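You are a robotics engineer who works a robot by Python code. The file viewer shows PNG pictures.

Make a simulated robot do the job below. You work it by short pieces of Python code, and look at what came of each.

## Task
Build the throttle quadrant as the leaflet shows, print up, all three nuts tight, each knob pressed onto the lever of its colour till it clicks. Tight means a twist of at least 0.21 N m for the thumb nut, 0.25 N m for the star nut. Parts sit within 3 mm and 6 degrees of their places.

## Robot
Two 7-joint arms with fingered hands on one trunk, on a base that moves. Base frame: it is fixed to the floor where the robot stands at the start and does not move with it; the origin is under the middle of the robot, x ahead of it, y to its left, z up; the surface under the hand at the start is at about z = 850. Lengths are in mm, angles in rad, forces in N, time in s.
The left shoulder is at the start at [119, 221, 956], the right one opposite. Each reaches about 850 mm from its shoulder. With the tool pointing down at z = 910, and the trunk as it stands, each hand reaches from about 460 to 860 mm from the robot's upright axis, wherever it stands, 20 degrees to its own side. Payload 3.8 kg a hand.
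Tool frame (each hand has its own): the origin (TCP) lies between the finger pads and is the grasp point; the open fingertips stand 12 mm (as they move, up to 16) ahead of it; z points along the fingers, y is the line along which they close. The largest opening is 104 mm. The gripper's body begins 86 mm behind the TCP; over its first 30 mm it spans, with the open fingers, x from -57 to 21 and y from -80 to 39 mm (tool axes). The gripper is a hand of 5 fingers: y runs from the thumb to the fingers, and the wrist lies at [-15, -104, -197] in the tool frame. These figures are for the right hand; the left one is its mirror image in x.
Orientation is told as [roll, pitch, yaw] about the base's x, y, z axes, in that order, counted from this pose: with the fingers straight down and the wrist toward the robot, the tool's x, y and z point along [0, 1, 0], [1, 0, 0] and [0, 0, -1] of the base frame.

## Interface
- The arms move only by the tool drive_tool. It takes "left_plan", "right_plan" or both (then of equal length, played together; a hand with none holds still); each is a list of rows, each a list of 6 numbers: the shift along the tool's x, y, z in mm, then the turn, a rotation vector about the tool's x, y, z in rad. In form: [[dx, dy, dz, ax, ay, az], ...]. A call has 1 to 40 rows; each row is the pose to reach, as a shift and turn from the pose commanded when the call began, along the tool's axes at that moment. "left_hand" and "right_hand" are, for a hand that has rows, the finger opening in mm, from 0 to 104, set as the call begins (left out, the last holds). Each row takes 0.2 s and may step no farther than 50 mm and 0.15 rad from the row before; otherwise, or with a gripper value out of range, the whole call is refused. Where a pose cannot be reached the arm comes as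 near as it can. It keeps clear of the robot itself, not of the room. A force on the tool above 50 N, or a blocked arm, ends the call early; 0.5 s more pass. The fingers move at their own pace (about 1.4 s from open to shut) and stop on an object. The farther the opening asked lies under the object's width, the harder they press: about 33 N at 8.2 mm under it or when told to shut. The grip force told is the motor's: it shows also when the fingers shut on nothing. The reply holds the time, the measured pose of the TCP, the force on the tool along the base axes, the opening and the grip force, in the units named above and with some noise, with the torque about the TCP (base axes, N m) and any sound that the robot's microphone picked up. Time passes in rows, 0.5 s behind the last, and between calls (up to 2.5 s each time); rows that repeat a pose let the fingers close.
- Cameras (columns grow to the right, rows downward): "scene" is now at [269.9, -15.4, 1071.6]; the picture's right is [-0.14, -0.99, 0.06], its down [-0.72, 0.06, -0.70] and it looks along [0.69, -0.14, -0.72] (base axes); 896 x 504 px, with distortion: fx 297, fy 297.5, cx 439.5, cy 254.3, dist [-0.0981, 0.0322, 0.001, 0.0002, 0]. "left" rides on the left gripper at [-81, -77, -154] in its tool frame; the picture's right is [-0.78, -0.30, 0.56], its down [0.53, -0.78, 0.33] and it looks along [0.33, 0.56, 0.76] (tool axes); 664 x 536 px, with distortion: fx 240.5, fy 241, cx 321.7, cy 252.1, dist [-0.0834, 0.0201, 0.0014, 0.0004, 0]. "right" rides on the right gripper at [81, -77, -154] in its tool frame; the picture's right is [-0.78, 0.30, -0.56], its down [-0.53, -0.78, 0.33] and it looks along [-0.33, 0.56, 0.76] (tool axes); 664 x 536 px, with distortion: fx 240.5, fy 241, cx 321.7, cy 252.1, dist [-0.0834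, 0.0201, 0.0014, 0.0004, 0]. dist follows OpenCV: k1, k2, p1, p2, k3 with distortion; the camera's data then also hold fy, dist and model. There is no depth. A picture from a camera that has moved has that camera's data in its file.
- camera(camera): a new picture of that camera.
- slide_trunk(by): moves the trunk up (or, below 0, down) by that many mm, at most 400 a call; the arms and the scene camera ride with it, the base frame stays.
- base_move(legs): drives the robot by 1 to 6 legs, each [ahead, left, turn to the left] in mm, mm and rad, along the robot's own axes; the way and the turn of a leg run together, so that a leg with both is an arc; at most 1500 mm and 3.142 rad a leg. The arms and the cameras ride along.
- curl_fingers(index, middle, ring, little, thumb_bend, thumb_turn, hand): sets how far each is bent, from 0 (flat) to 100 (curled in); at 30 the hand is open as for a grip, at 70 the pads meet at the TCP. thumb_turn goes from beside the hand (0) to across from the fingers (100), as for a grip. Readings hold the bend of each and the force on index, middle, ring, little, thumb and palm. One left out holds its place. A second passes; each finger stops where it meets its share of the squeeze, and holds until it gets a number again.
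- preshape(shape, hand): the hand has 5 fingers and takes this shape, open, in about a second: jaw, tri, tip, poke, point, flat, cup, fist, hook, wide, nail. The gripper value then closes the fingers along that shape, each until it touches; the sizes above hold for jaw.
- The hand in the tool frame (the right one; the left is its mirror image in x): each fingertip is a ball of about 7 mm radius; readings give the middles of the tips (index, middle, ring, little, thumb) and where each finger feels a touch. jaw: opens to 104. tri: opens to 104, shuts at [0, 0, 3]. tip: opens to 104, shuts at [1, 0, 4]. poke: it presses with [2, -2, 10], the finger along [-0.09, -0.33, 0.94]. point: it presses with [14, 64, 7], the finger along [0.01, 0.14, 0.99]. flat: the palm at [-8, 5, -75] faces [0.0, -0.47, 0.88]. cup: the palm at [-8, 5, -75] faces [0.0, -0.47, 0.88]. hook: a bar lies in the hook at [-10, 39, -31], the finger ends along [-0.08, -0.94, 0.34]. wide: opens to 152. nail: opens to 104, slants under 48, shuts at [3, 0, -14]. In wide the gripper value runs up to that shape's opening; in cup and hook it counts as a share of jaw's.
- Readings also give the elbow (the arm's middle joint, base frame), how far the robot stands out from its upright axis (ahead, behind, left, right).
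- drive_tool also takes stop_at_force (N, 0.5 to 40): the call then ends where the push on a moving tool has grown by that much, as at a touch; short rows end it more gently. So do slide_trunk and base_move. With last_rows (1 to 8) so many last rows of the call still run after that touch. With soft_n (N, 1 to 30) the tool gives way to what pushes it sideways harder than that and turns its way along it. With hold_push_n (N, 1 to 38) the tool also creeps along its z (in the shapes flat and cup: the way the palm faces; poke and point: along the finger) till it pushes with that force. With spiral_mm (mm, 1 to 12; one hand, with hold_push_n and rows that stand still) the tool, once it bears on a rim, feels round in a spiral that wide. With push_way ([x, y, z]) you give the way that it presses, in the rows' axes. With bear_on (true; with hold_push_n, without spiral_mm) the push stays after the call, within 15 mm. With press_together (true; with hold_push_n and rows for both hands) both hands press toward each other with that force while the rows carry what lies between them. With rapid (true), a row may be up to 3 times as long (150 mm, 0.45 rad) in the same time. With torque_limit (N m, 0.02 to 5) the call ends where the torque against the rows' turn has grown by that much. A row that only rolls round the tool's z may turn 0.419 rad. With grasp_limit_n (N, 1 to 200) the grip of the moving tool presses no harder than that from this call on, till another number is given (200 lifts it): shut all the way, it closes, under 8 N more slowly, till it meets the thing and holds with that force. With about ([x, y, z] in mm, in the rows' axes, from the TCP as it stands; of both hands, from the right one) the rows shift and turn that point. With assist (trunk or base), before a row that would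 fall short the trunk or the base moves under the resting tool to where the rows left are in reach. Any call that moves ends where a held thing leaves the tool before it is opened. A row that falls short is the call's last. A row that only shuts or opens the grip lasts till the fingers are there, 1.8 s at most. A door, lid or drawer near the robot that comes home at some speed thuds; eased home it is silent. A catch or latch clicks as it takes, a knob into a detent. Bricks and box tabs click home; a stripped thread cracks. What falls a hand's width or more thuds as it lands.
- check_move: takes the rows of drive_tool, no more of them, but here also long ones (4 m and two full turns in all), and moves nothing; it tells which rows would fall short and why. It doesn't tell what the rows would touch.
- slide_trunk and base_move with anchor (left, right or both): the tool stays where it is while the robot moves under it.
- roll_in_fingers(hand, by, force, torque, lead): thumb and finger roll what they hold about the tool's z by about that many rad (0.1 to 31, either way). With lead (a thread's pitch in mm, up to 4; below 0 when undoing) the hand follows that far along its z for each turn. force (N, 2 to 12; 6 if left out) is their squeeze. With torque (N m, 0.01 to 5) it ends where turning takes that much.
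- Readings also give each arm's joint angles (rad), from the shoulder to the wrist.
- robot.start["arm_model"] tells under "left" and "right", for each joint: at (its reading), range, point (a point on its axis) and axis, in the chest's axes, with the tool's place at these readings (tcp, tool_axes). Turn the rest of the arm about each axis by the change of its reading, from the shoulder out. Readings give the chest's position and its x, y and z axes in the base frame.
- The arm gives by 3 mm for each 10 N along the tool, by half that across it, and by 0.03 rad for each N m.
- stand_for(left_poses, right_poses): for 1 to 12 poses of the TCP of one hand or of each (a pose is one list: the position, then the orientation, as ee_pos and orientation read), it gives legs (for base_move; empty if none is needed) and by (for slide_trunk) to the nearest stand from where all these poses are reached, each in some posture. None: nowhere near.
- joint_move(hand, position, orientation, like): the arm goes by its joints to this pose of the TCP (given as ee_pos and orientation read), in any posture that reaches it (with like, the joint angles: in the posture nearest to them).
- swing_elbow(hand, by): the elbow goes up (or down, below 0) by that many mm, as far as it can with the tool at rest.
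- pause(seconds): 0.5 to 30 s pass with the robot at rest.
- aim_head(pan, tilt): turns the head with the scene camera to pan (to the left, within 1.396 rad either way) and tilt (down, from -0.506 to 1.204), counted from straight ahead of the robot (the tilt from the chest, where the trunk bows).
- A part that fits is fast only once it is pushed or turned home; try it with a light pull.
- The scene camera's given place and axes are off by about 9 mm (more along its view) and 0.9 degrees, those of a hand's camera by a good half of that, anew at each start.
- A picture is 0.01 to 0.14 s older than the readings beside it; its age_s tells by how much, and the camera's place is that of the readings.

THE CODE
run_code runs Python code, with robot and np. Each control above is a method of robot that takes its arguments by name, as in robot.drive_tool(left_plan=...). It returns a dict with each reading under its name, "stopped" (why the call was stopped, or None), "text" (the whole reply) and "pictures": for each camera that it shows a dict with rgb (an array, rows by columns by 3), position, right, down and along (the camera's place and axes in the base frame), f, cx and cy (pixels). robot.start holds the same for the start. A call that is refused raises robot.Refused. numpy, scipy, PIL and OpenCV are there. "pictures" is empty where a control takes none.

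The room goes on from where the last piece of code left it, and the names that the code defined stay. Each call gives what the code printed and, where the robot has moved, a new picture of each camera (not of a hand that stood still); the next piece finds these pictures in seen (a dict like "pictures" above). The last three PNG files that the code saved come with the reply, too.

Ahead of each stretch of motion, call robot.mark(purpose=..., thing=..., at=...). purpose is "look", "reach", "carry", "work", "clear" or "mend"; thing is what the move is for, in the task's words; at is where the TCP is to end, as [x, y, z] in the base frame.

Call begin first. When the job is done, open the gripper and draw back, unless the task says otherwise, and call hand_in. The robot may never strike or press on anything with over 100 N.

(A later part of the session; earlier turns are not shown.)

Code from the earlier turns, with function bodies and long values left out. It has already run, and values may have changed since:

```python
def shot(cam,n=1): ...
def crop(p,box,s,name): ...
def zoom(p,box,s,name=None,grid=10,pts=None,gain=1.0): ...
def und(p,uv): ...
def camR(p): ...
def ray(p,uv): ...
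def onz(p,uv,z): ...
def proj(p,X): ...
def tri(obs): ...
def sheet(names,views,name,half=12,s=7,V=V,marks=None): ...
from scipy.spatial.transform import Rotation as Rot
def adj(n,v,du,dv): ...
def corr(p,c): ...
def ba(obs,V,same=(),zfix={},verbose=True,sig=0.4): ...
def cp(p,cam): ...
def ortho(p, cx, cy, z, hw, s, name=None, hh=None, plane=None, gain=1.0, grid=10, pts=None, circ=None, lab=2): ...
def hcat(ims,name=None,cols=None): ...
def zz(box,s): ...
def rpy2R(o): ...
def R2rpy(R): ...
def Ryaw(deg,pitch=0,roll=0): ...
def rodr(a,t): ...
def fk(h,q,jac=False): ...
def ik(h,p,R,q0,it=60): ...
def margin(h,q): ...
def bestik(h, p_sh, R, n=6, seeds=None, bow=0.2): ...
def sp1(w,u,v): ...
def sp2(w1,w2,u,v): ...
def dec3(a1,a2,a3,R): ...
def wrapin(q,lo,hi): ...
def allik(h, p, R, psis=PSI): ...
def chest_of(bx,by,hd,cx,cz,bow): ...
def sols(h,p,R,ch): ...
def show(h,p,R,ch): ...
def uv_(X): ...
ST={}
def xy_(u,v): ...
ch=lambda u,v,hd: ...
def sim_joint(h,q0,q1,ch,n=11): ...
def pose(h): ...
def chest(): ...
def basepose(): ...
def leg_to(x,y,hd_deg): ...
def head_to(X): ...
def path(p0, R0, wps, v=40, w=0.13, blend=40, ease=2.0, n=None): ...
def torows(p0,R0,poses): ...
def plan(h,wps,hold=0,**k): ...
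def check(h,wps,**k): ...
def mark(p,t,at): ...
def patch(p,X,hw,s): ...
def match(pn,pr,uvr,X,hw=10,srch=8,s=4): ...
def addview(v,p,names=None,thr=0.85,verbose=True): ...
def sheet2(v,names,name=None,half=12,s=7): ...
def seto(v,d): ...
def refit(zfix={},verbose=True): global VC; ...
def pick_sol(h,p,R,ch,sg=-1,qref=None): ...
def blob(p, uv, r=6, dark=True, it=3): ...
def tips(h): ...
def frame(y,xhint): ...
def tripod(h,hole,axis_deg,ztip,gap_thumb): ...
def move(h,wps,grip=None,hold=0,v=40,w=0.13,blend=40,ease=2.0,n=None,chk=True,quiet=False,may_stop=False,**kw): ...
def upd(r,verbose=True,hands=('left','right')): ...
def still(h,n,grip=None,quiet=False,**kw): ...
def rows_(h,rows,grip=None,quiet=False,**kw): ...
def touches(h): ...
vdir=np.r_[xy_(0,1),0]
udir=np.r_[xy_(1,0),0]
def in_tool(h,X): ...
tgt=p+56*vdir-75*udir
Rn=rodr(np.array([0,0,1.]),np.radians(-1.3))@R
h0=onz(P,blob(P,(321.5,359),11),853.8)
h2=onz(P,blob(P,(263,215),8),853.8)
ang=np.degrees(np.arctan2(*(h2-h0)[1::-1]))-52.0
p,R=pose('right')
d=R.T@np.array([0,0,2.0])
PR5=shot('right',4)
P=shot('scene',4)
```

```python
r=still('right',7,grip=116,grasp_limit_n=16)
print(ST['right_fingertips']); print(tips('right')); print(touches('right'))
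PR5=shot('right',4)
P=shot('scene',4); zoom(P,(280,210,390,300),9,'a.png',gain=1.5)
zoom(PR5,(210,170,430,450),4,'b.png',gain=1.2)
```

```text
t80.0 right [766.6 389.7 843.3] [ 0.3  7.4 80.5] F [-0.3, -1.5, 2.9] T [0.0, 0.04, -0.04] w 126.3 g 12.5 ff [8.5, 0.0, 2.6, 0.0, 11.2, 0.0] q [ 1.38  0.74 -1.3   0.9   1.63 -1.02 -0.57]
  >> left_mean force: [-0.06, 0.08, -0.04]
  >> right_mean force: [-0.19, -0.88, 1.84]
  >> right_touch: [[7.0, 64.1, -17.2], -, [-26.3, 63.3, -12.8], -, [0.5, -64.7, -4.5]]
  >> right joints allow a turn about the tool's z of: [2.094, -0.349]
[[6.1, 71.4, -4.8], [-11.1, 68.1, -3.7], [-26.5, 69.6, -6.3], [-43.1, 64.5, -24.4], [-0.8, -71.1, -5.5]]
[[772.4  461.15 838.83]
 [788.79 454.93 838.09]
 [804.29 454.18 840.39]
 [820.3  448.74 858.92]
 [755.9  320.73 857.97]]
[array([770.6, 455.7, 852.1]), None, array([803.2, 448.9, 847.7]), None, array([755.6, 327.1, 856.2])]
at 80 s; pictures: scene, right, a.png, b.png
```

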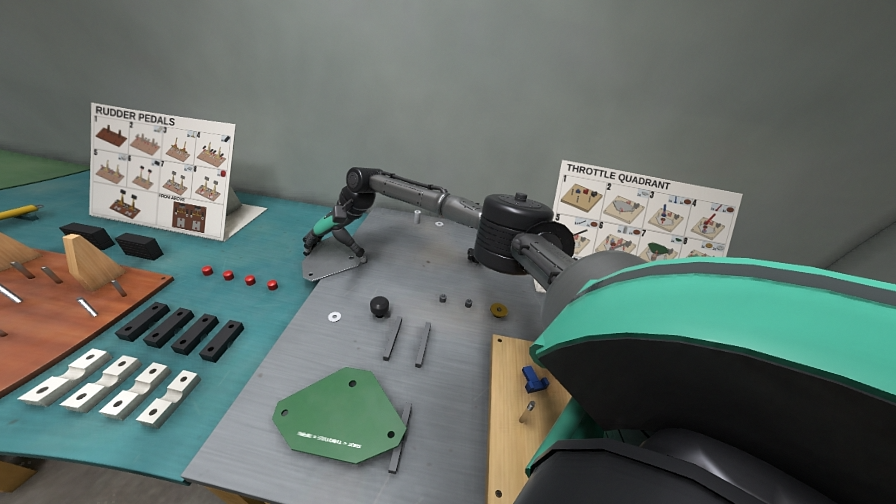

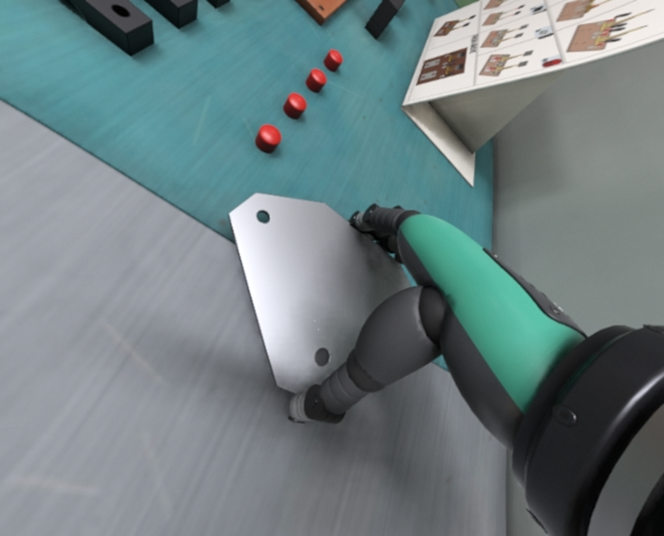

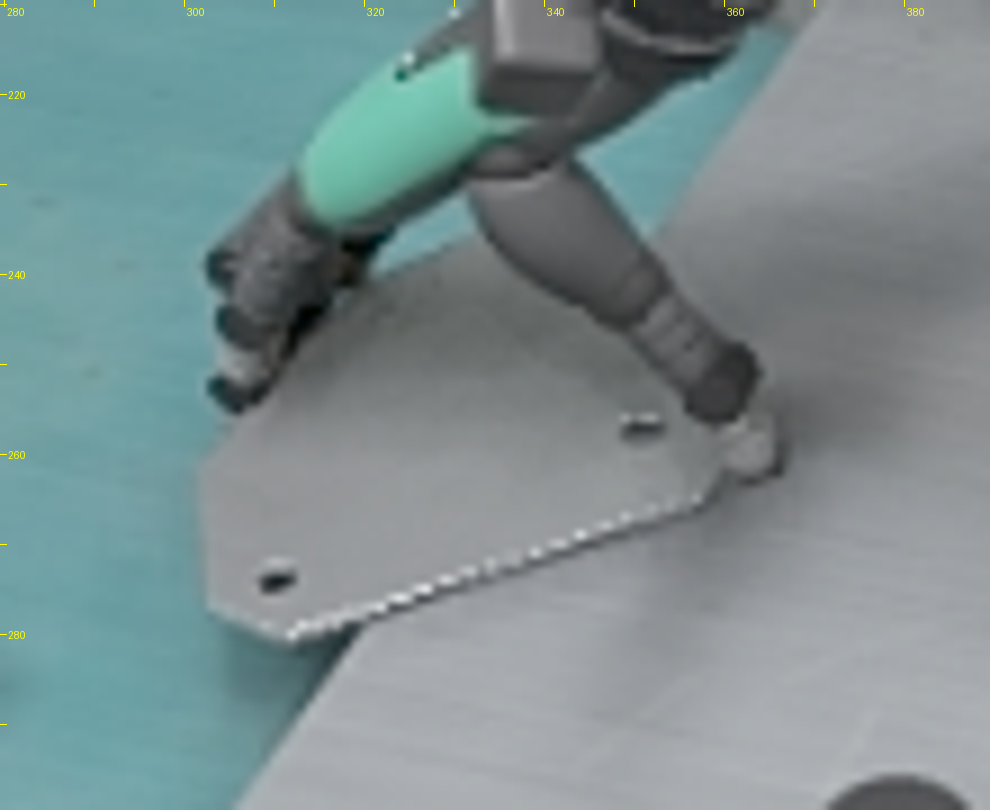

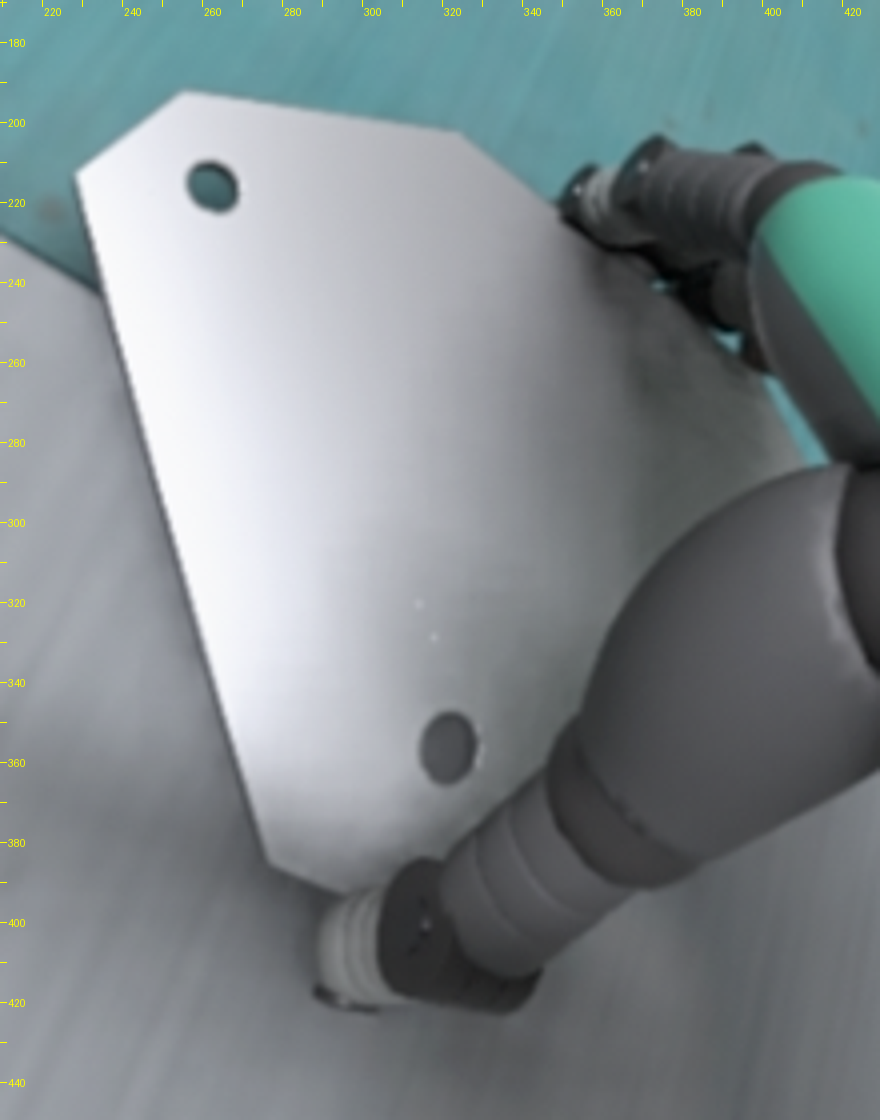

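```python
p,R=pose('right')
uv0=[blob(PR5,(321.3,356.5),12),blob(PR5,(262.5,215.5),9)]; print(uv0)
mark('carry','grey base plate',p+[0,0,10]-22*vdir)
r=move('right',[(p+[0,0,7],R),(p+[0,0,11]-22*vdir,R)],v=5,hold=4,may_stop=True,blend=5)
print(ST['right_fingertips']); print(tips('right')); print(touches('right'))
PR6=shot('right',4); print(blob(PR6,uv0[0],12),blob(PR6,uv0[1],9))
P=shot('scene',4); zoom(P,(280,200,390,300),8,'a.png',gain=1.5)
```

```text
[(np.float64(321.53), np.float64(356.5)), (np.float64(262.78), np.float64(216.23))]
t82.7 right [763.2 368.4 852.5] [ 0.3  7.4 80.5] F [0.8, -0.1, 0.3] T [0.0, -0.01, -0.02] w 113.8 g 0.1 ff [0.0, 0.0, 0.0, 0.1, 0.0, 0.0] q [ 1.37  0.84 -1.29  1.03  1.62 -1.03 -0.53]
  >> left_mean force: [0.18, -0.05, 0.07]
  >> right_mean force: [-0.34, 0.92, 0.65]
  >> right joints allow a turn about the tool's z of: [2.269, -0.524]
  >> stopped in row 12 (right hand): the held thing left the tool; the commanded pose is now the measured one
[[6.2, 63.4, 0.1], [-10.3, 64.8, 1.0], [-27.3, 66.1, -4.0], [-43.0, 61.7, -22.9], [0.7, -65.8, -1.8]]
[[767.46 431.42 844.21]
 [783.94 429.94 843.06]
 [801.04 429.03 847.76]
 [816.3  424.53 866.99]
 [751.79 304.39 862.82]]
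None
(np.float64(318.9), np.float64(352.29)) (np.float64(262.26), np.float64(214.75))
at 83 s; pictures: scene, right, a.png
```

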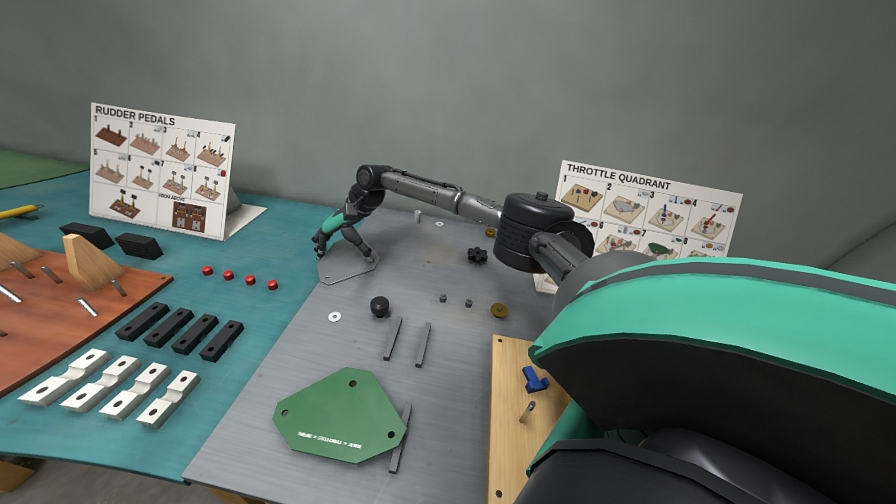

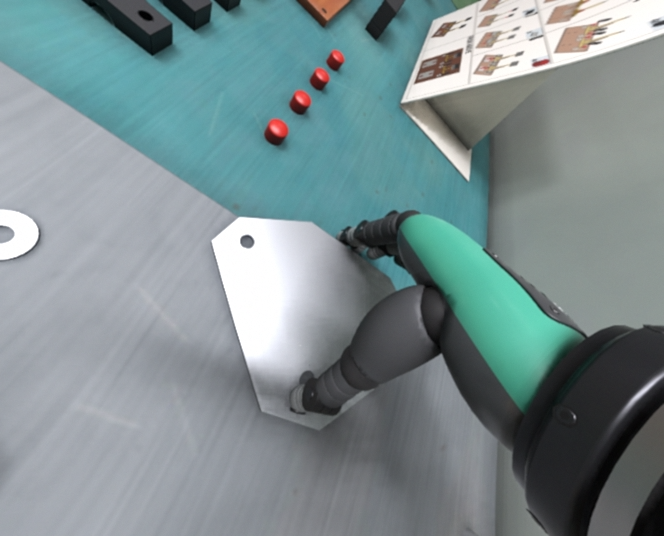

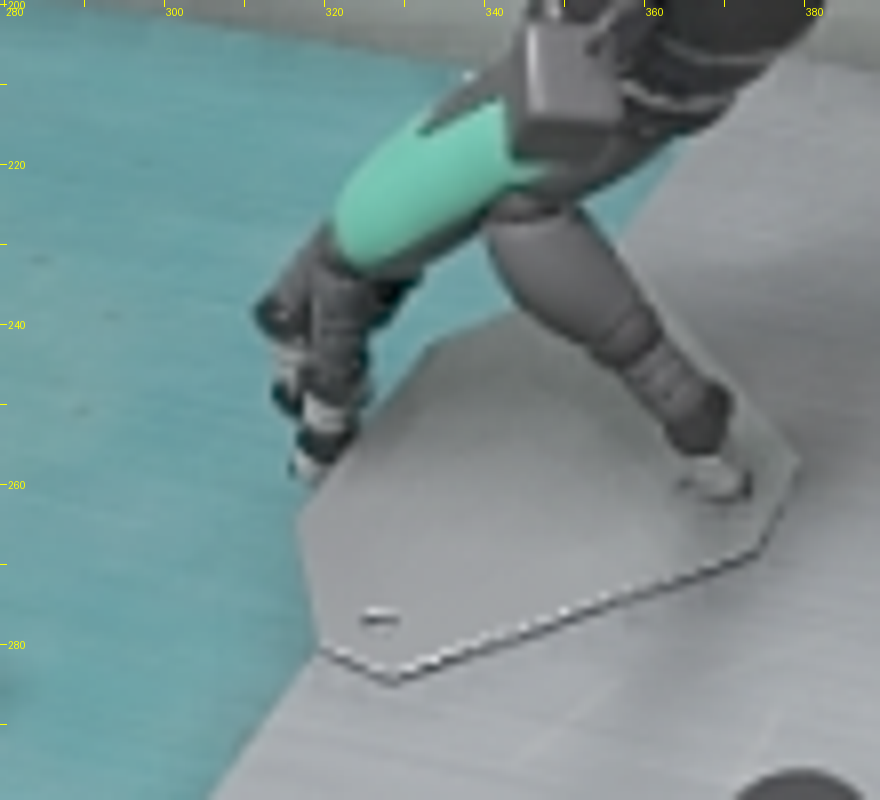

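```python
P=cp(PR6,'right')
ortho(P,765,350,853.8,100,4,'b.png',hh=100,pts=list(tips('right'))+[xy_(u,511) for u in range(580,900,10)])
h2=onz(P,blob(P,(247.3,241),8),853.8); print(h2)
cs=onz(P,[(261.3,411),(318,430.5),(211.5,240),(237,217.3),(312,222)],853.8); print(cs,uv_(cs))
```

```text
[691.03 389.42 853.8 ]
[[733.96 293.94 853.8 ]
 [776.56 286.7  853.8 ]
 [670.86 380.83 853.8 ]
 [679.37 402.08 853.8 ]
 [731.88 425.46 853.8 ]] [[675.02 411.64]
 [718.23 411.57]
 [598.38 486.85]
 [603.25 509.22]
 [651.15 540.99]]
at 83 s; pictures: b.png
```

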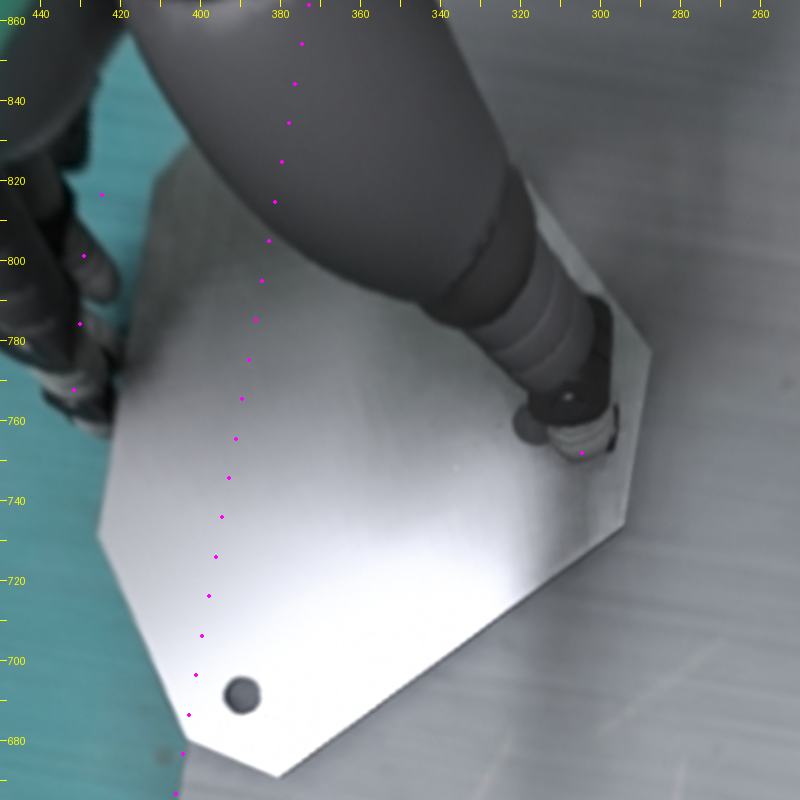

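```python
Rg_=Ryaw(80.4)@Rot.from_rotvec([np.radians(4),0,0]).as_matrix()
thw=np.r_[xy_(693.6,401.6),856.3]
pg=thw-Rg_@np.array([0,-78.8,-9.8]); print(pg)
mark('mend','grey base plate',pg)
p,R=pose('right')
r=move('right',[(p+[0,0,1],R),(pg+[0,0,9],Rg_)],grip=142,v=4,w=0.02,quiet=True)
print(tips('right'))
p,R=pose('right'); d=thw-tips('right')[4]
r=move('right',[(p+[d[0],d[1],d[2]+4],R),(p+[d[0],d[1],d[2]-4],R)],v=2.0,ease=0.01,blend=1,stop_at_force=2.5)
print(tips('right'),touches('right'))
r=still('right',8,grip=119,hold_push_n=4,grasp_limit_n=10)
print(ST['right_fingertips']); print(tips('right')); print(touches('right'))
```

```text
[763.61 357.79 841.03]
[[771.24 436.64 855.26]
 [787.17 433.69 854.16]
 [803.3  432.46 858.74]
 [819.49 424.29 876.19]
 [750.14 281.43 866.87]]
t86.9 right [763.1 358.3 839.7] [ 0.1  4.5 80.4] F [-0.2, 0.3, 2.7] T [-0.18, 0.03, 0.0] w 141.7 g 0.0 ff [0.0, 0.1, 0.0, 0.0, 2.3, 0.0] q [ 1.31  0.89 -1.26  1.08  1.65 -0.96 -0.56]
  >> right_touch: [-, -, -, -, [-0.5, -78.4, -3.9]]
  >> right joints allow a turn about the tool's z of: [2.443, -0.524]
  >> stopped in row 8 (right hand): the force on the tool changed by as much as was asked; the commanded pose now lies on the row's line, as far along as the tool got
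[[770.73 436.64 843.23]
 [786.66 433.67 842.11]
 [802.79 432.44 846.68]
 [818.99 424.3  864.12]
 [749.48 281.48 855.31]] [None, None, None, None, array([750.7, 281.4, 849.8])]
t89.8 right [762.4 357.2 844. ] [ 0.1  5.  80.6] F [-1.0, -1.2, 3.9] T [-0.4, 0.12, 0.02] w 125.6 g 10.0 ff [6.9, 1.0, 2.4, 0.0, 13.8, 0.0] q [ 1.32  0.9  -1.26  1.09  1.65 -0.98 -0.55]
  >> left_mean force: [0.09, 0.21, -0.23]
  >> right_mean force: [0.01, -2.59, 5.74]
  >> right_touch: [[6.8, 64.4, -14.0], [-10.8, 64.2, -11.2], [-28.3, 63.6, -11.1], -, [0.5, -65.9, -1.6]]
  >> right joints allow a turn about the tool's z of: [2.443, -0.524]
[[5.6, 69.3, -4.7], [-11.0, 67.7, -1.7], [-27.1, 68.7, -5.8], [-43.7, 61.7, -24.1], [0.9, -69.6, -4.0]]
[[768.27 426.62 842.6 ]
 [784.34 422.07 839.73]
 [800.45 420.76 843.71]
 [815.96 412.74 862.54]
 [750.2  289.3  854.1 ]]
[array([766.4, 422.8, 852.3]), array([783.7, 419.5, 849.5]), array([800.9, 416. , 849.4]), None, array([751.2, 292.7, 851.4])]
at 90 s; pictures: scene, right
```

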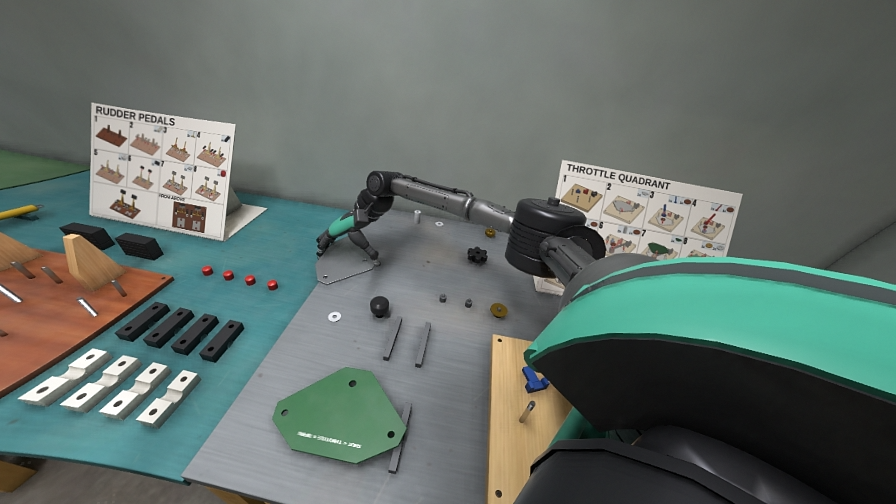

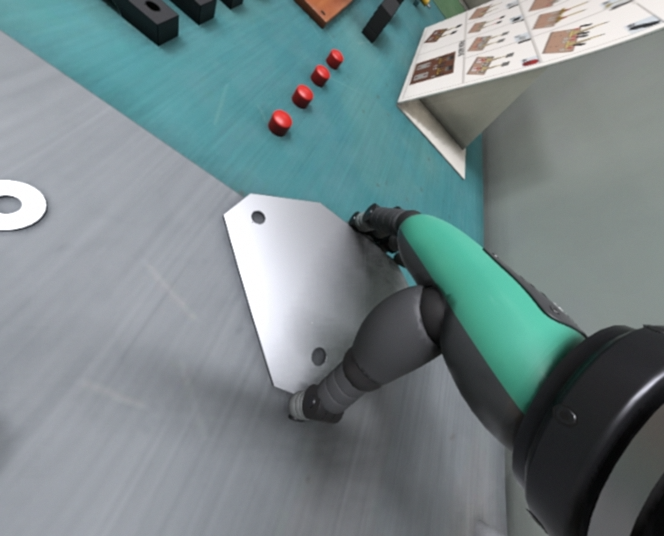

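```python
p,R=pose('right')
tgt=p+51*vdir
mark('mend','grey base plate',tgt)
r=move('right',[(tgt,R)],v=8,hold_push_n=3,may_stop=True)
print(tips('right')[[0,1,2,4]]); print(touches('right'))
th=np.array(ST['right_fingertips'][4])
r=rows_('right',[[0,0,0,np.radians(a),0,0] for a in (.5,1.2,2,2.8,3.6,4.4,5.2,6,6.3,6.3,6.3)],about=th.tolist(),hold_push_n=10)
print(ST['right_fingertips']); print(tips('right')); print(touches('right'))
PR5=shot('right',4)
P=shot('scene',4); zoom(P,(260,210,370,300),9,'a.png',gain=1.5)
zoom(PR5,(210,170,430,450),4,'b.png',gain=1.2)
```

```text
t92.1 right [772.4 406.7 845.9] [ 0.2  5.  80.6] F [-0.5, -1.7, 4.1] T [-0.39, 0.12, 0.05] w 124.4 g 10.1 ff [6.4, 1.2, 4.1, 0.0, 14.3, 0.1] q [ 1.37  0.69 -1.25  0.82  1.63 -1.   -0.62]
  >> right_touch: [[6.7, 64.1, -14.1], [-11.3, 64.0, -10.1], [-27.6, 63.6, -9.6], -, [1.9, -66.1, -2.2]]
  >> right joints allow a turn about the tool's z of: [2.094, -0.175]
[[777.45 477.85 844.07]
 [794.34 471.56 841.61]
 [811.7  469.81 845.17]
 [759.68 338.68 855.92]]
[array([776.5, 472. , 854.3]), array([794.2, 468.6, 850.3]), array([810.2, 465.5, 849.8]), None, array([759.8, 342.2, 853.9])]
t94.5 right [771.8 406.8 841.8] [-0.1 10.4 80.2] F [-1.5, -3.1, 10.4] T [-0.2, 0.06, 0.01] w 124.5 g 9.9 ff [6.3, 0.7, 4.6, 0.0, 16.3, 0.0] q [ 1.42  0.59 -1.28  0.68  1.59 -1.08 -0.62]
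  >> left_mean force: [-0.53, -0.15, -0.03]
  >> right_mean force: [-1.06, -1.89, 10.48]
  >> right_touch: [[7.4, 63.9, -15.8], [-10.5, 63.9, -11.3], [-27.9, 64.2, -12.6], -, [-0.2, -66.2, -5.4]]
  >> right joints allow a turn about the tool's z of: [1.745, -0.175]
[[6.7, 70.9, -4.4], [-11.0, 67.7, -1.7], [-27.0, 69.0, -5.9], [-43.7, 61.7, -24.1], [0.3, -71.0, -4.2]]
[[777.25 477.44 833.35]
 [794.07 470.84 831.31]
 [810.18 470.12 835.24]
 [825.93 463.43 854.49]
 [759.69 338.79 858.71]]
[array([775.7, 472.8, 845.8]), array([793.2, 468.9, 841.4]), array([810.4, 466.5, 842.7]), None, array([761. , 343.6, 859. ])]
at 95 s; pictures: scene, right, a.png, b.png
```

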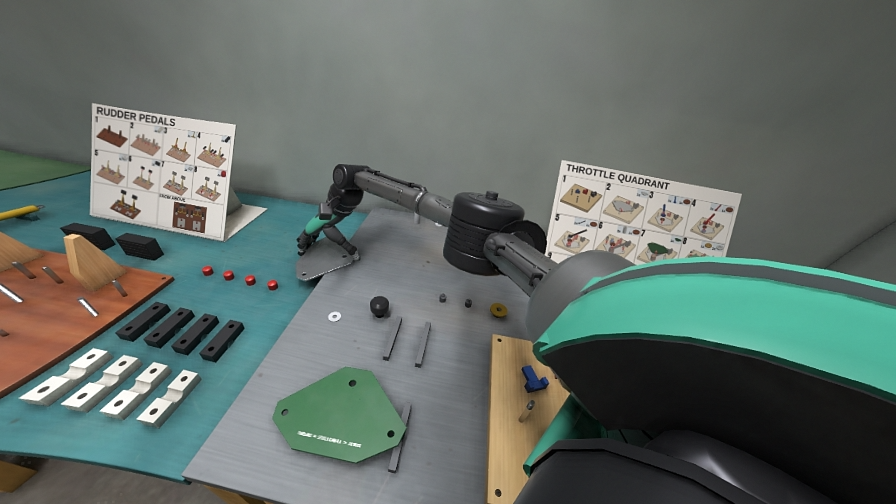

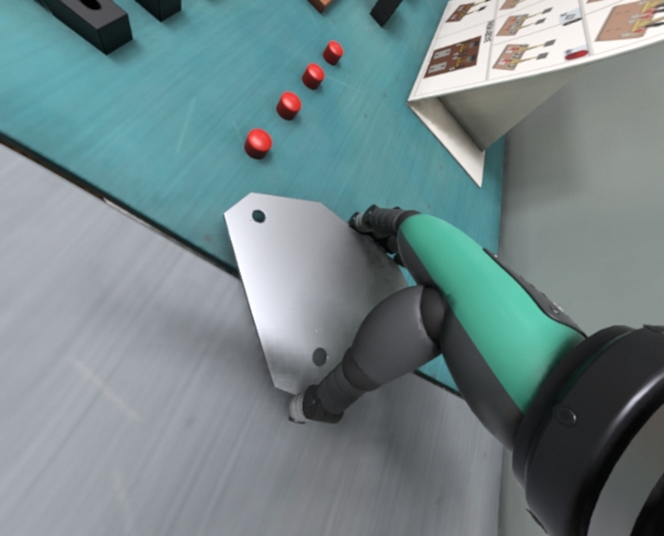

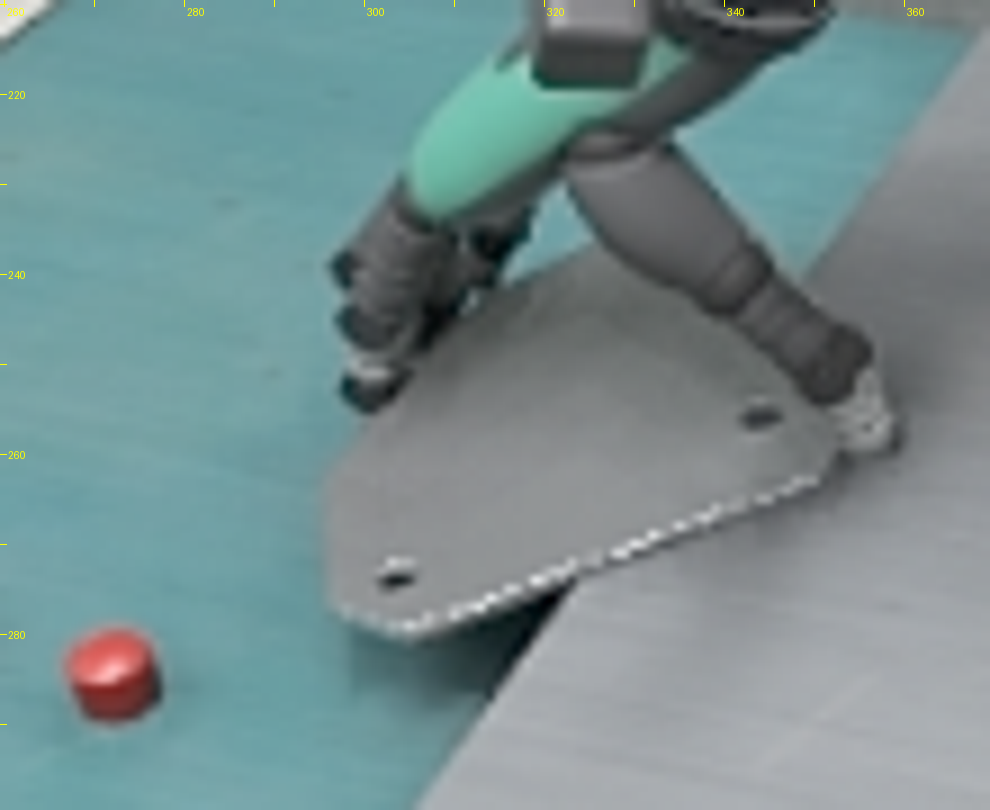

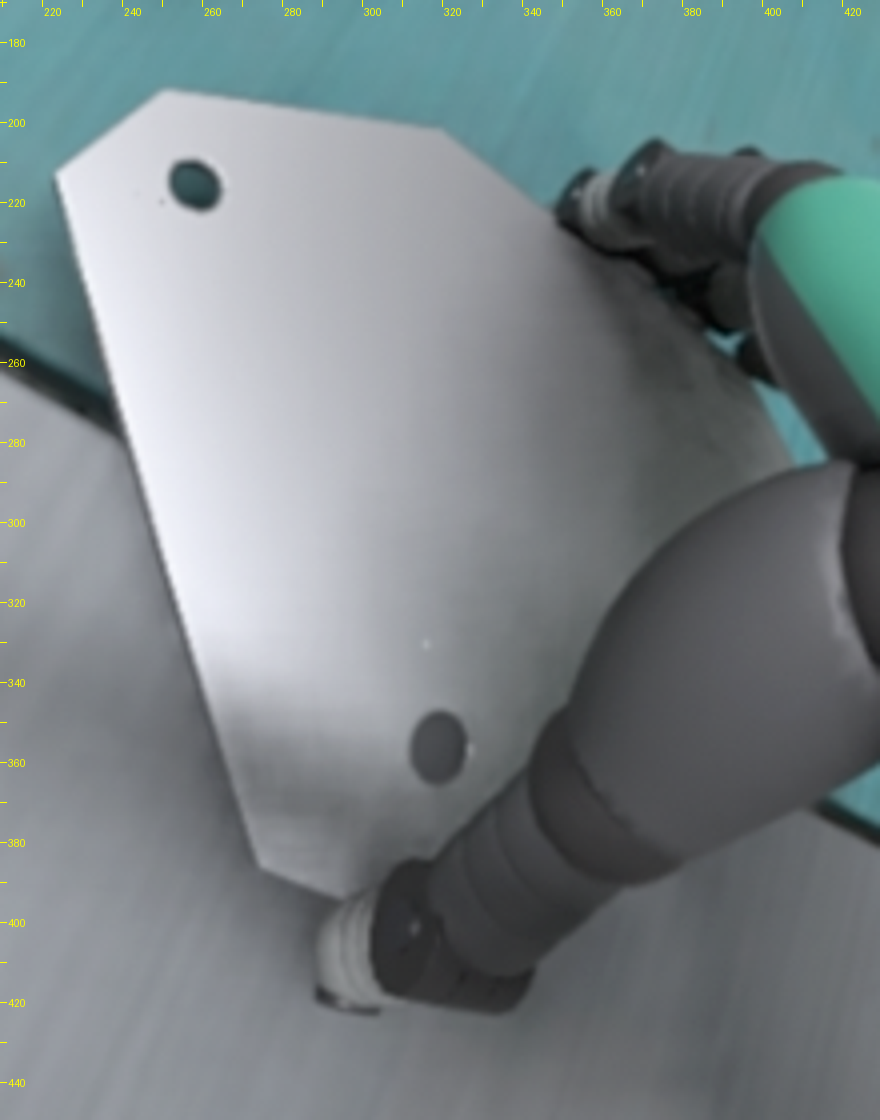

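```python
r=still('right',8,hold_push_n=22)
print(ST['right_fingertips']); print(tips('right')); print(touches('right'))
PR5=shot('right',4); print(blob(PR5,(319.5,356),12),blob(PR5,(258,215.5),9))
P=shot('scene',4); zoom(P,(260,210,370,300),9,'a.png',gain=1.5)
zoom(PR5,(210,170,430,450),4,'b.png',gain=1.2)
```

```text
t96.3 right [771.7 405.5 837.7] [-0.3 10.2 80. ] F [-0.4, -3.7, 22.4] T [-0.21, 0.01, 0.03] w 125.9 g 10.4 ff [8.9, 7.1, 2.1, 0.0, 23.0, 0.0] q [ 1.41  0.59 -1.28  0.68  1.59 -1.07 -0.63]
  >> left_mean force: [-0.06, -0.01, -0.02]
  >> right_mean force: [0.12, -3.74, 18.75]
  >> right_touch: [[6.8, 64.8, -17.3], [-9.0, 67.9, 0.4], [-28.2, 64.9, -13.9], -, [0.3, -65.3, -9.3]]
  >> right joints allow a turn about the tool's z of: [1.745, -0.175]
[[6.2, 71.9, -4.8], [-11.0, 67.7, -1.7], [-27.5, 71.1, -5.9], [-43.7, 61.7, -24.1], [0.5, -70.2, -3.4]]
[[777.95 477.11 829.66]
 [794.1  469.53 827.44]
 [811.04 470.73 831.05]
 [825.87 462.02 850.71]
 [759.35 338.13 853.47]]
[array([776.5, 472.5, 843.2]), array([792.1, 469.7, 825.3]), array([810.9, 466. , 840. ]), None, array([760.5, 343.9, 858.4])]
(np.float64(324.06), np.float64(354.16)) (np.float64(261.32), np.float64(211.89))
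at 96 s; pictures: scene, right, a.png, b.png
```

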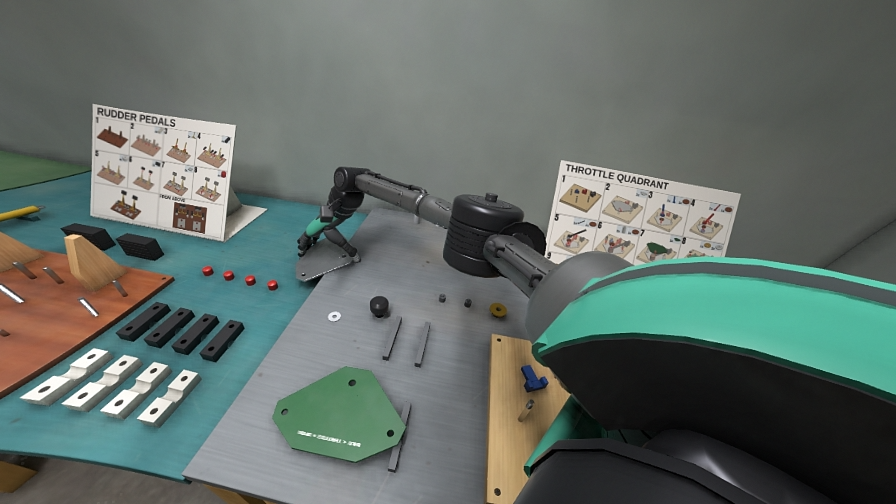

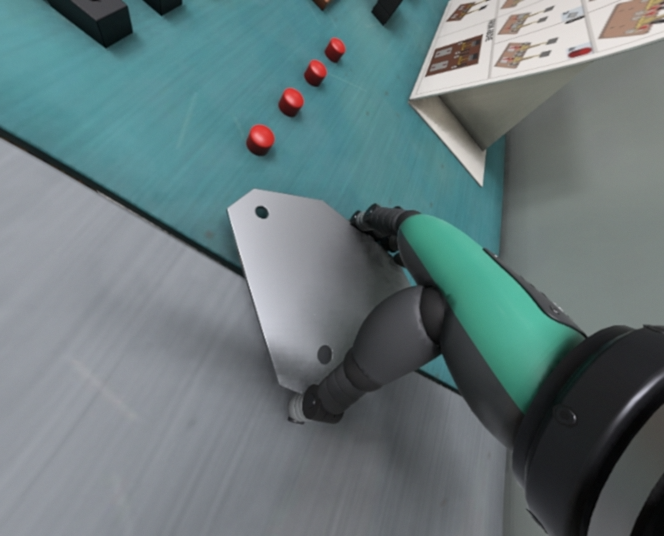

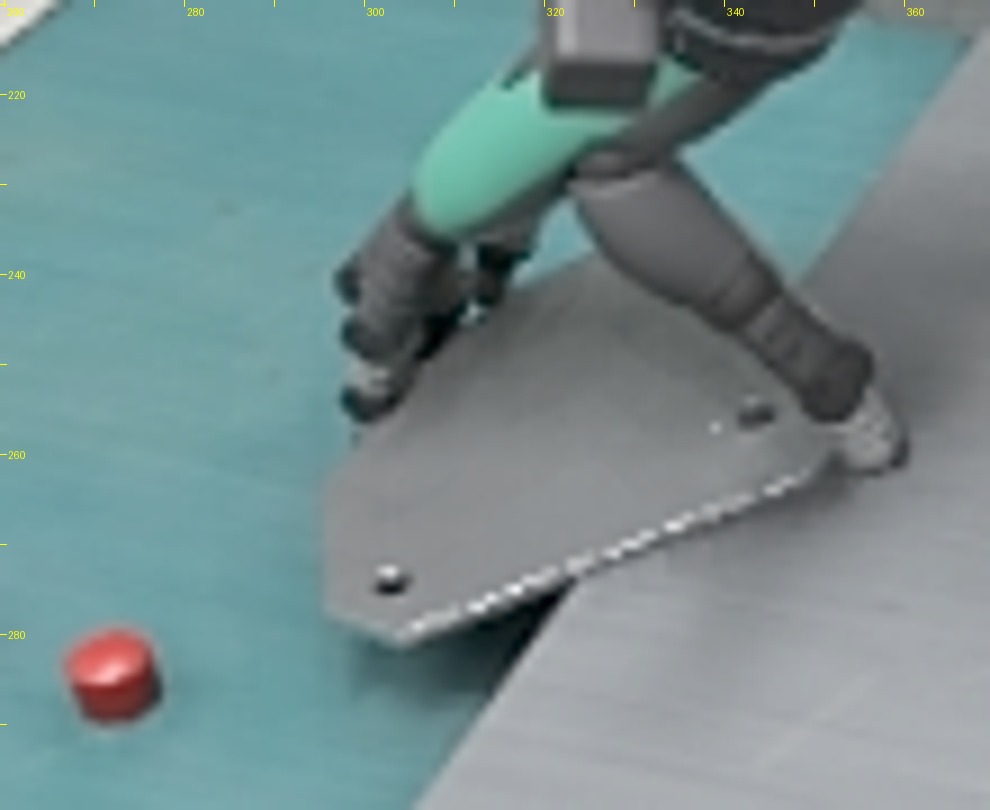

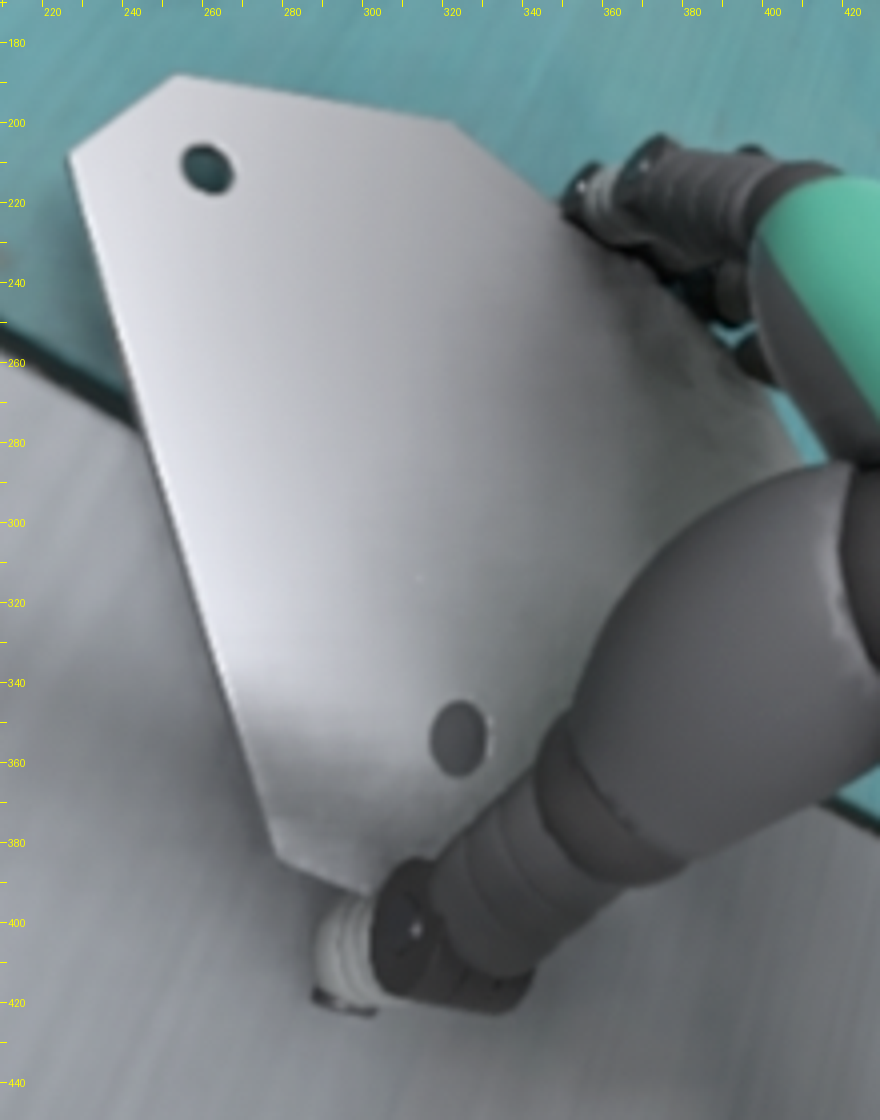

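```python
p,R=pose('right')
uv0=[(324.06,354.16),(261.32,211.89)]
Rl=Ryaw(80.2)@Rot.from_rotvec([np.radians(2.7),0,0]).as_matrix()
tgt=p+[0,0,24]-45*vdir
mark('carry','grey base plate',tgt-[0,0,7])
r=move('right',[(p+[0,0,15],R),(tgt,Rl)],v=8,w=0.03,may_stop=True,blend=6)
print(ST['right_fingertips']); print(touches('right'))
PR6=shot('right',3); uv1=[blob(PR6,uv0[0],12),blob(PR6,uv0[1],9)]; print(uv1)
r=upd(robot.pause(seconds=2),hands=('right',))
PR7=shot('right',3); print(blob(PR7,uv1[0],12),blob(PR7,uv1[1],9)); print(ST['right_fingertips'])
P=shot('scene',4); zoom(P,(280,200,390,300),8,'a.png',gain=1.5)
```

```text
t98.8 right [763.7 361.4 850. ] [ 0.3  3.7 80.7] F [-0.3, 0.6, 4.4] T [-0.36, 0.09, -0.01] w 124.1 g 5.4 ff [5.7, 1.1, 1.5, 0.0, 7.1, 0.0] q [ 1.29  0.89 -1.2   1.09  1.64 -0.98 -0.57]
  >> right_touch: [[7.0, 63.7, -13.8], [-10.6, 64.6, -11.3], [-28.4, 64.0, -11.4], -, [0.6, -65.8, -0.6]]
  >> right joints allow a turn about the tool's z of: [2.443, -0.524]
[[5.5, 70.0, -4.1], [-11.9, 66.0, -1.1], [-27.0, 69.0, -4.7], [-43.0, 60.0, -22.9], [-0.5, -70.0, -3.9]]
[array([767.2, 426.1, 859.7]), array([784.7, 424. , 857.1]), array([802.2, 420.6, 857.1]), None, array([752.5, 296.7, 854.8])]
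[(np.float64(315.02), np.float64(356.04)), (np.float64(257.32), np.float64(217.26))]
t100.8 right [763.3 361.1 850.7] [ 0.3  3.7 80.7] F [0.4, 0.1, 3.6] T [-0.35, 0.08, 0.06] w 124.7 g 5.1 ff [3.1, 0.6, 0.4, 0.1, 5.6, 0.0] q [ 1.29  0.89 -1.2   1.09  1.64 -0.98 -0.57]
  >> left_mean force: [-0.16, 0.04, 0.12]
  >> right_mean force: [0.29, 0.87, 3.24]
  >> right_touch: [[6.0, 63.0, -12.7], [-10.8, 64.3, -9.8], [-27.3, 64.4, -10.5], -, [0.7, -65.5, 0.3]]
(np.float64(315.09), np.float64(355.94)) (np.float64(257.33), np.float64(217.16))
[[5.8, 69.9, -5.3], [-10.5, 67.0, -1.4], [-28.5, 70.0, -5.7], [-43.0, 60.0, -22.9], [1.0, -70.9, -3.9]]
at 101 s; pictures: scene, right, a.png
```

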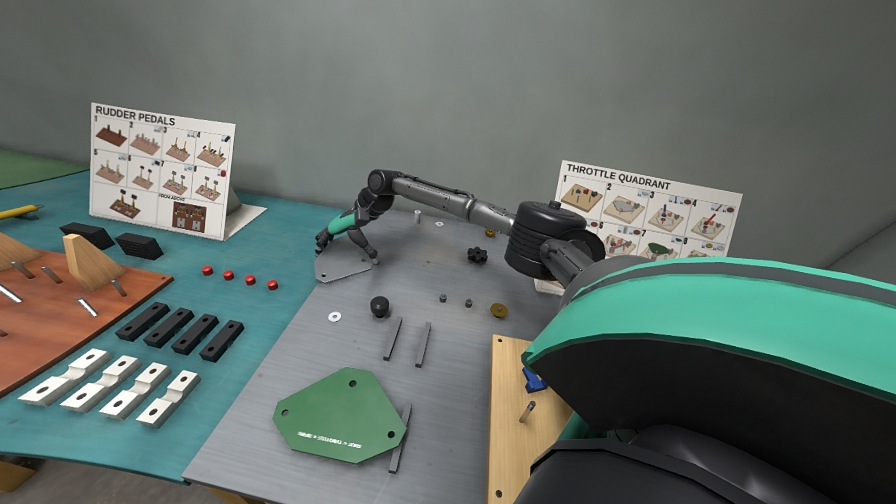

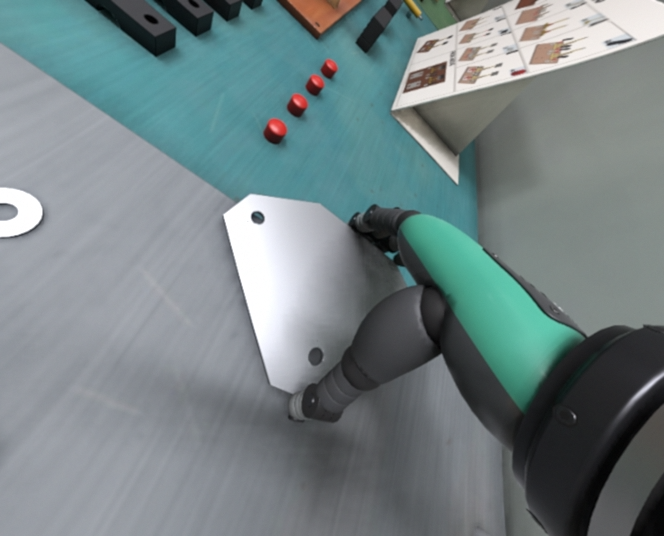

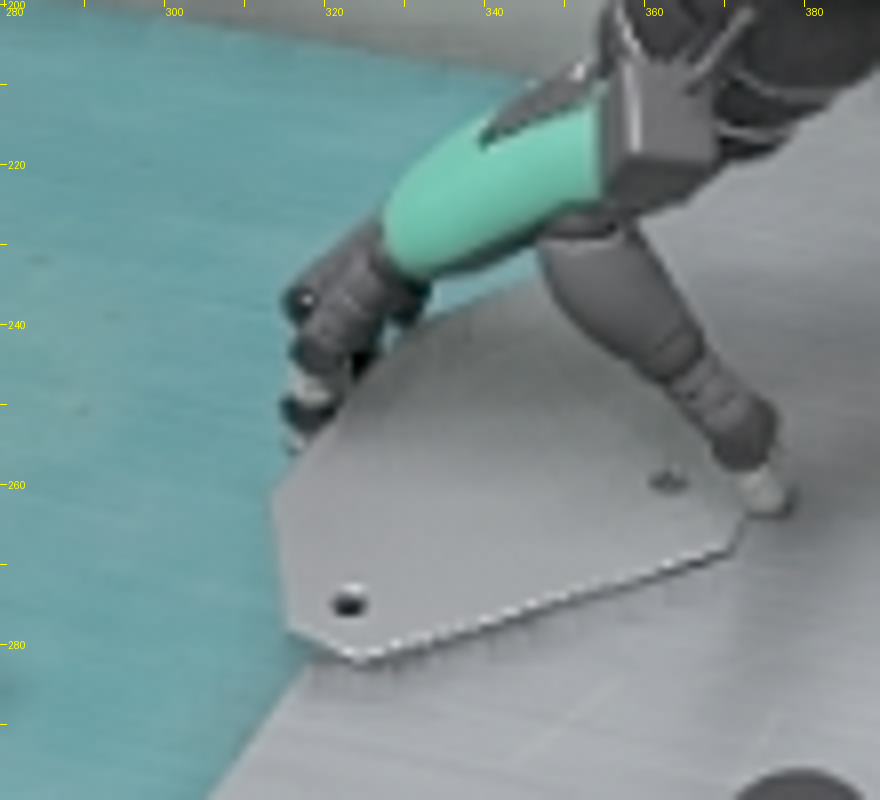

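```python
p,R=pose('right')
P=cp(PR7,'right'); h0=onz(P,(315.09,355.94),855); print(h0,uv_(h0))
dv=(511+48-104)-uv_(h0)[1]; du=738-uv_(h0)[0]; print(du,dv)
tgt=p+dv*vdir+du*udir+[0,0,-4]
mark('mend','grey base plate',tgt)
r=move('right',[(tgt,Ryaw(80.45)@Rot.from_rotvec([np.radians(3.7),0,0]).as_matrix())],v=8,may_stop=True)
print(touches('right'))
PR5=shot('right',3); P=cp(PR5,'right'); h0=onz(P,blob(P,(317,356),12),853.8); h2=onz(P,blob(P,(258,216),9),853.8); ang=np.degrees(np.arctan2(*(h2-h0)[1::-1]))-52.0; print(h0,h2,uv_(h0),ang)
def Rside(yaw_deg,beta):
    # fingers point horizontally along yaw, beta degrees below level; thumb on top
    a=np.radians(yaw_deg);b=np.radians(beta); z=np.array([np.cos(a)*np.cos(b),np.sin(a)*np.cos(b),-np.sin(b)])
    y=np.array([-np.cos(a)*np.sin(b),-np.sin(a)*np.sin(b),-np.cos(b)]); return np.c_[np.cross(y,z),y,z]
for u in (620,690): print(show('right',np.r_[xy_(u,540),858],Rside(-9.55,12),chest()))
for st in [(-70,400,-30),(-70,330,-20),(-40,250,-10),(0,130,10),(-50,300,0)]:
    print(st,show('right',np.r_[xy_(413,61),930],Rside(-99.55,-8),ch(*st)))
```

```text
[758.85 322.09 855.  ] [694.89 443.52]
43.10871810635399 11.475706744086722
t102.8 right [807.2 363.6 846.3] [-0.1  4.  80.2] F [-2.4, -0.7, 6.7] T [-0.51, 0.11, -0.18] w 124.1 g 10.3 ff [6.2, 2.2, 0.7, 0.0, 12.7, 0.0] q [ 1.35  0.72 -1.16  0.71  1.67 -1.04 -0.78]
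  >> right_touch: [[7.9, 65.6, -13.8], [-11.4, 64.4, -9.0], [-27.5, 64.0, -10.3], -, [1.3, -65.3, -1.8]]
  >> right joints allow a turn about the tool's z of: [2.094, -0.175]
[array([810.7, 430.4, 855.5]), array([829.5, 425.6, 850.8]), array([845.3, 422.5, 852.2]), None, array([794.9, 299.7, 852.6])]
[799.06 327.53 853.8 ] [735.5  405.38 853.8 ] [733.64 455.56] 77.22641795183836
j6+ psi -180.. 174 best  72 m0.59 q[ 1.6  0.4 -1.9  1.2 -2.2  1.4  2. ] ez1127 | j6- psi -180.. 174 best  72 m0.59 q[ 1.6  0.4 -1.9  1.2  0.9 -1.4 -1.1] ez1127
j6+ psi -180.. 174 best  72 m0.64 q[ 1.6  0.4 -1.9  1.  -2.2  1.3  1.8] ez1121 | j6- psi -180.. 174 best  78 m0.68 q[ 1.5  0.4 -1.8  1.   0.9 -1.3 -1.3] ez1108
(-70, 400, -30) j6+ psi -180.. 174 best  48 m0.25 q[ 1.8 -0.1 -2.3  1.1 -1.9  1.8  2.4] ez1168 | j6- psi -180.. 174 best  48 m0.25 q[ 1.8 -0.1 -2.3  1.1  1.2 -1.8 -0.8] ez1168
(-70, 330, -20) j6+ psi -180.. 174 best  42 m0.20 q[ 1.9 -0.1 -2.4  1.2 -1.7  1.8  2.6] ez1191 | j6- psi -180.. 174 best  42 m0.20 q[ 1.9 -0.1 -2.4  1.2  1.5 -1.8 -0.6] ez1191
(-40, 250, -10) j6+ psi   30..  54 best  42 m0.14 q[ 1.9 -0.  -2.4  1.4 -1.5  1.9  2.8] ez1207 | j6- psi   30..  54 best  42 m0.14 q[ 1.9 -0.  -2.4  1.4  1.6 -1.9 -0.4] ez1207
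(0, 130, 10) j6- psi   30..  48 best  42 m0.12 q[ 2.   0.1 -2.4  1.6  1.9 -1.9 -0. ] ez1221
(-50, 300, 0) j6+ psi   42..  54 best  48 m0.13 q[ 2.   0.4 -2.4  1.7 -1.6  1.9  2.9] ez1217 | j6- psi   42..  54 best  48 m0.14 q[ 2.   0.4 -2.4  1.7  1.5 -1.9 -0.3] ez1217
at 103 s; pictures: scene, right
```

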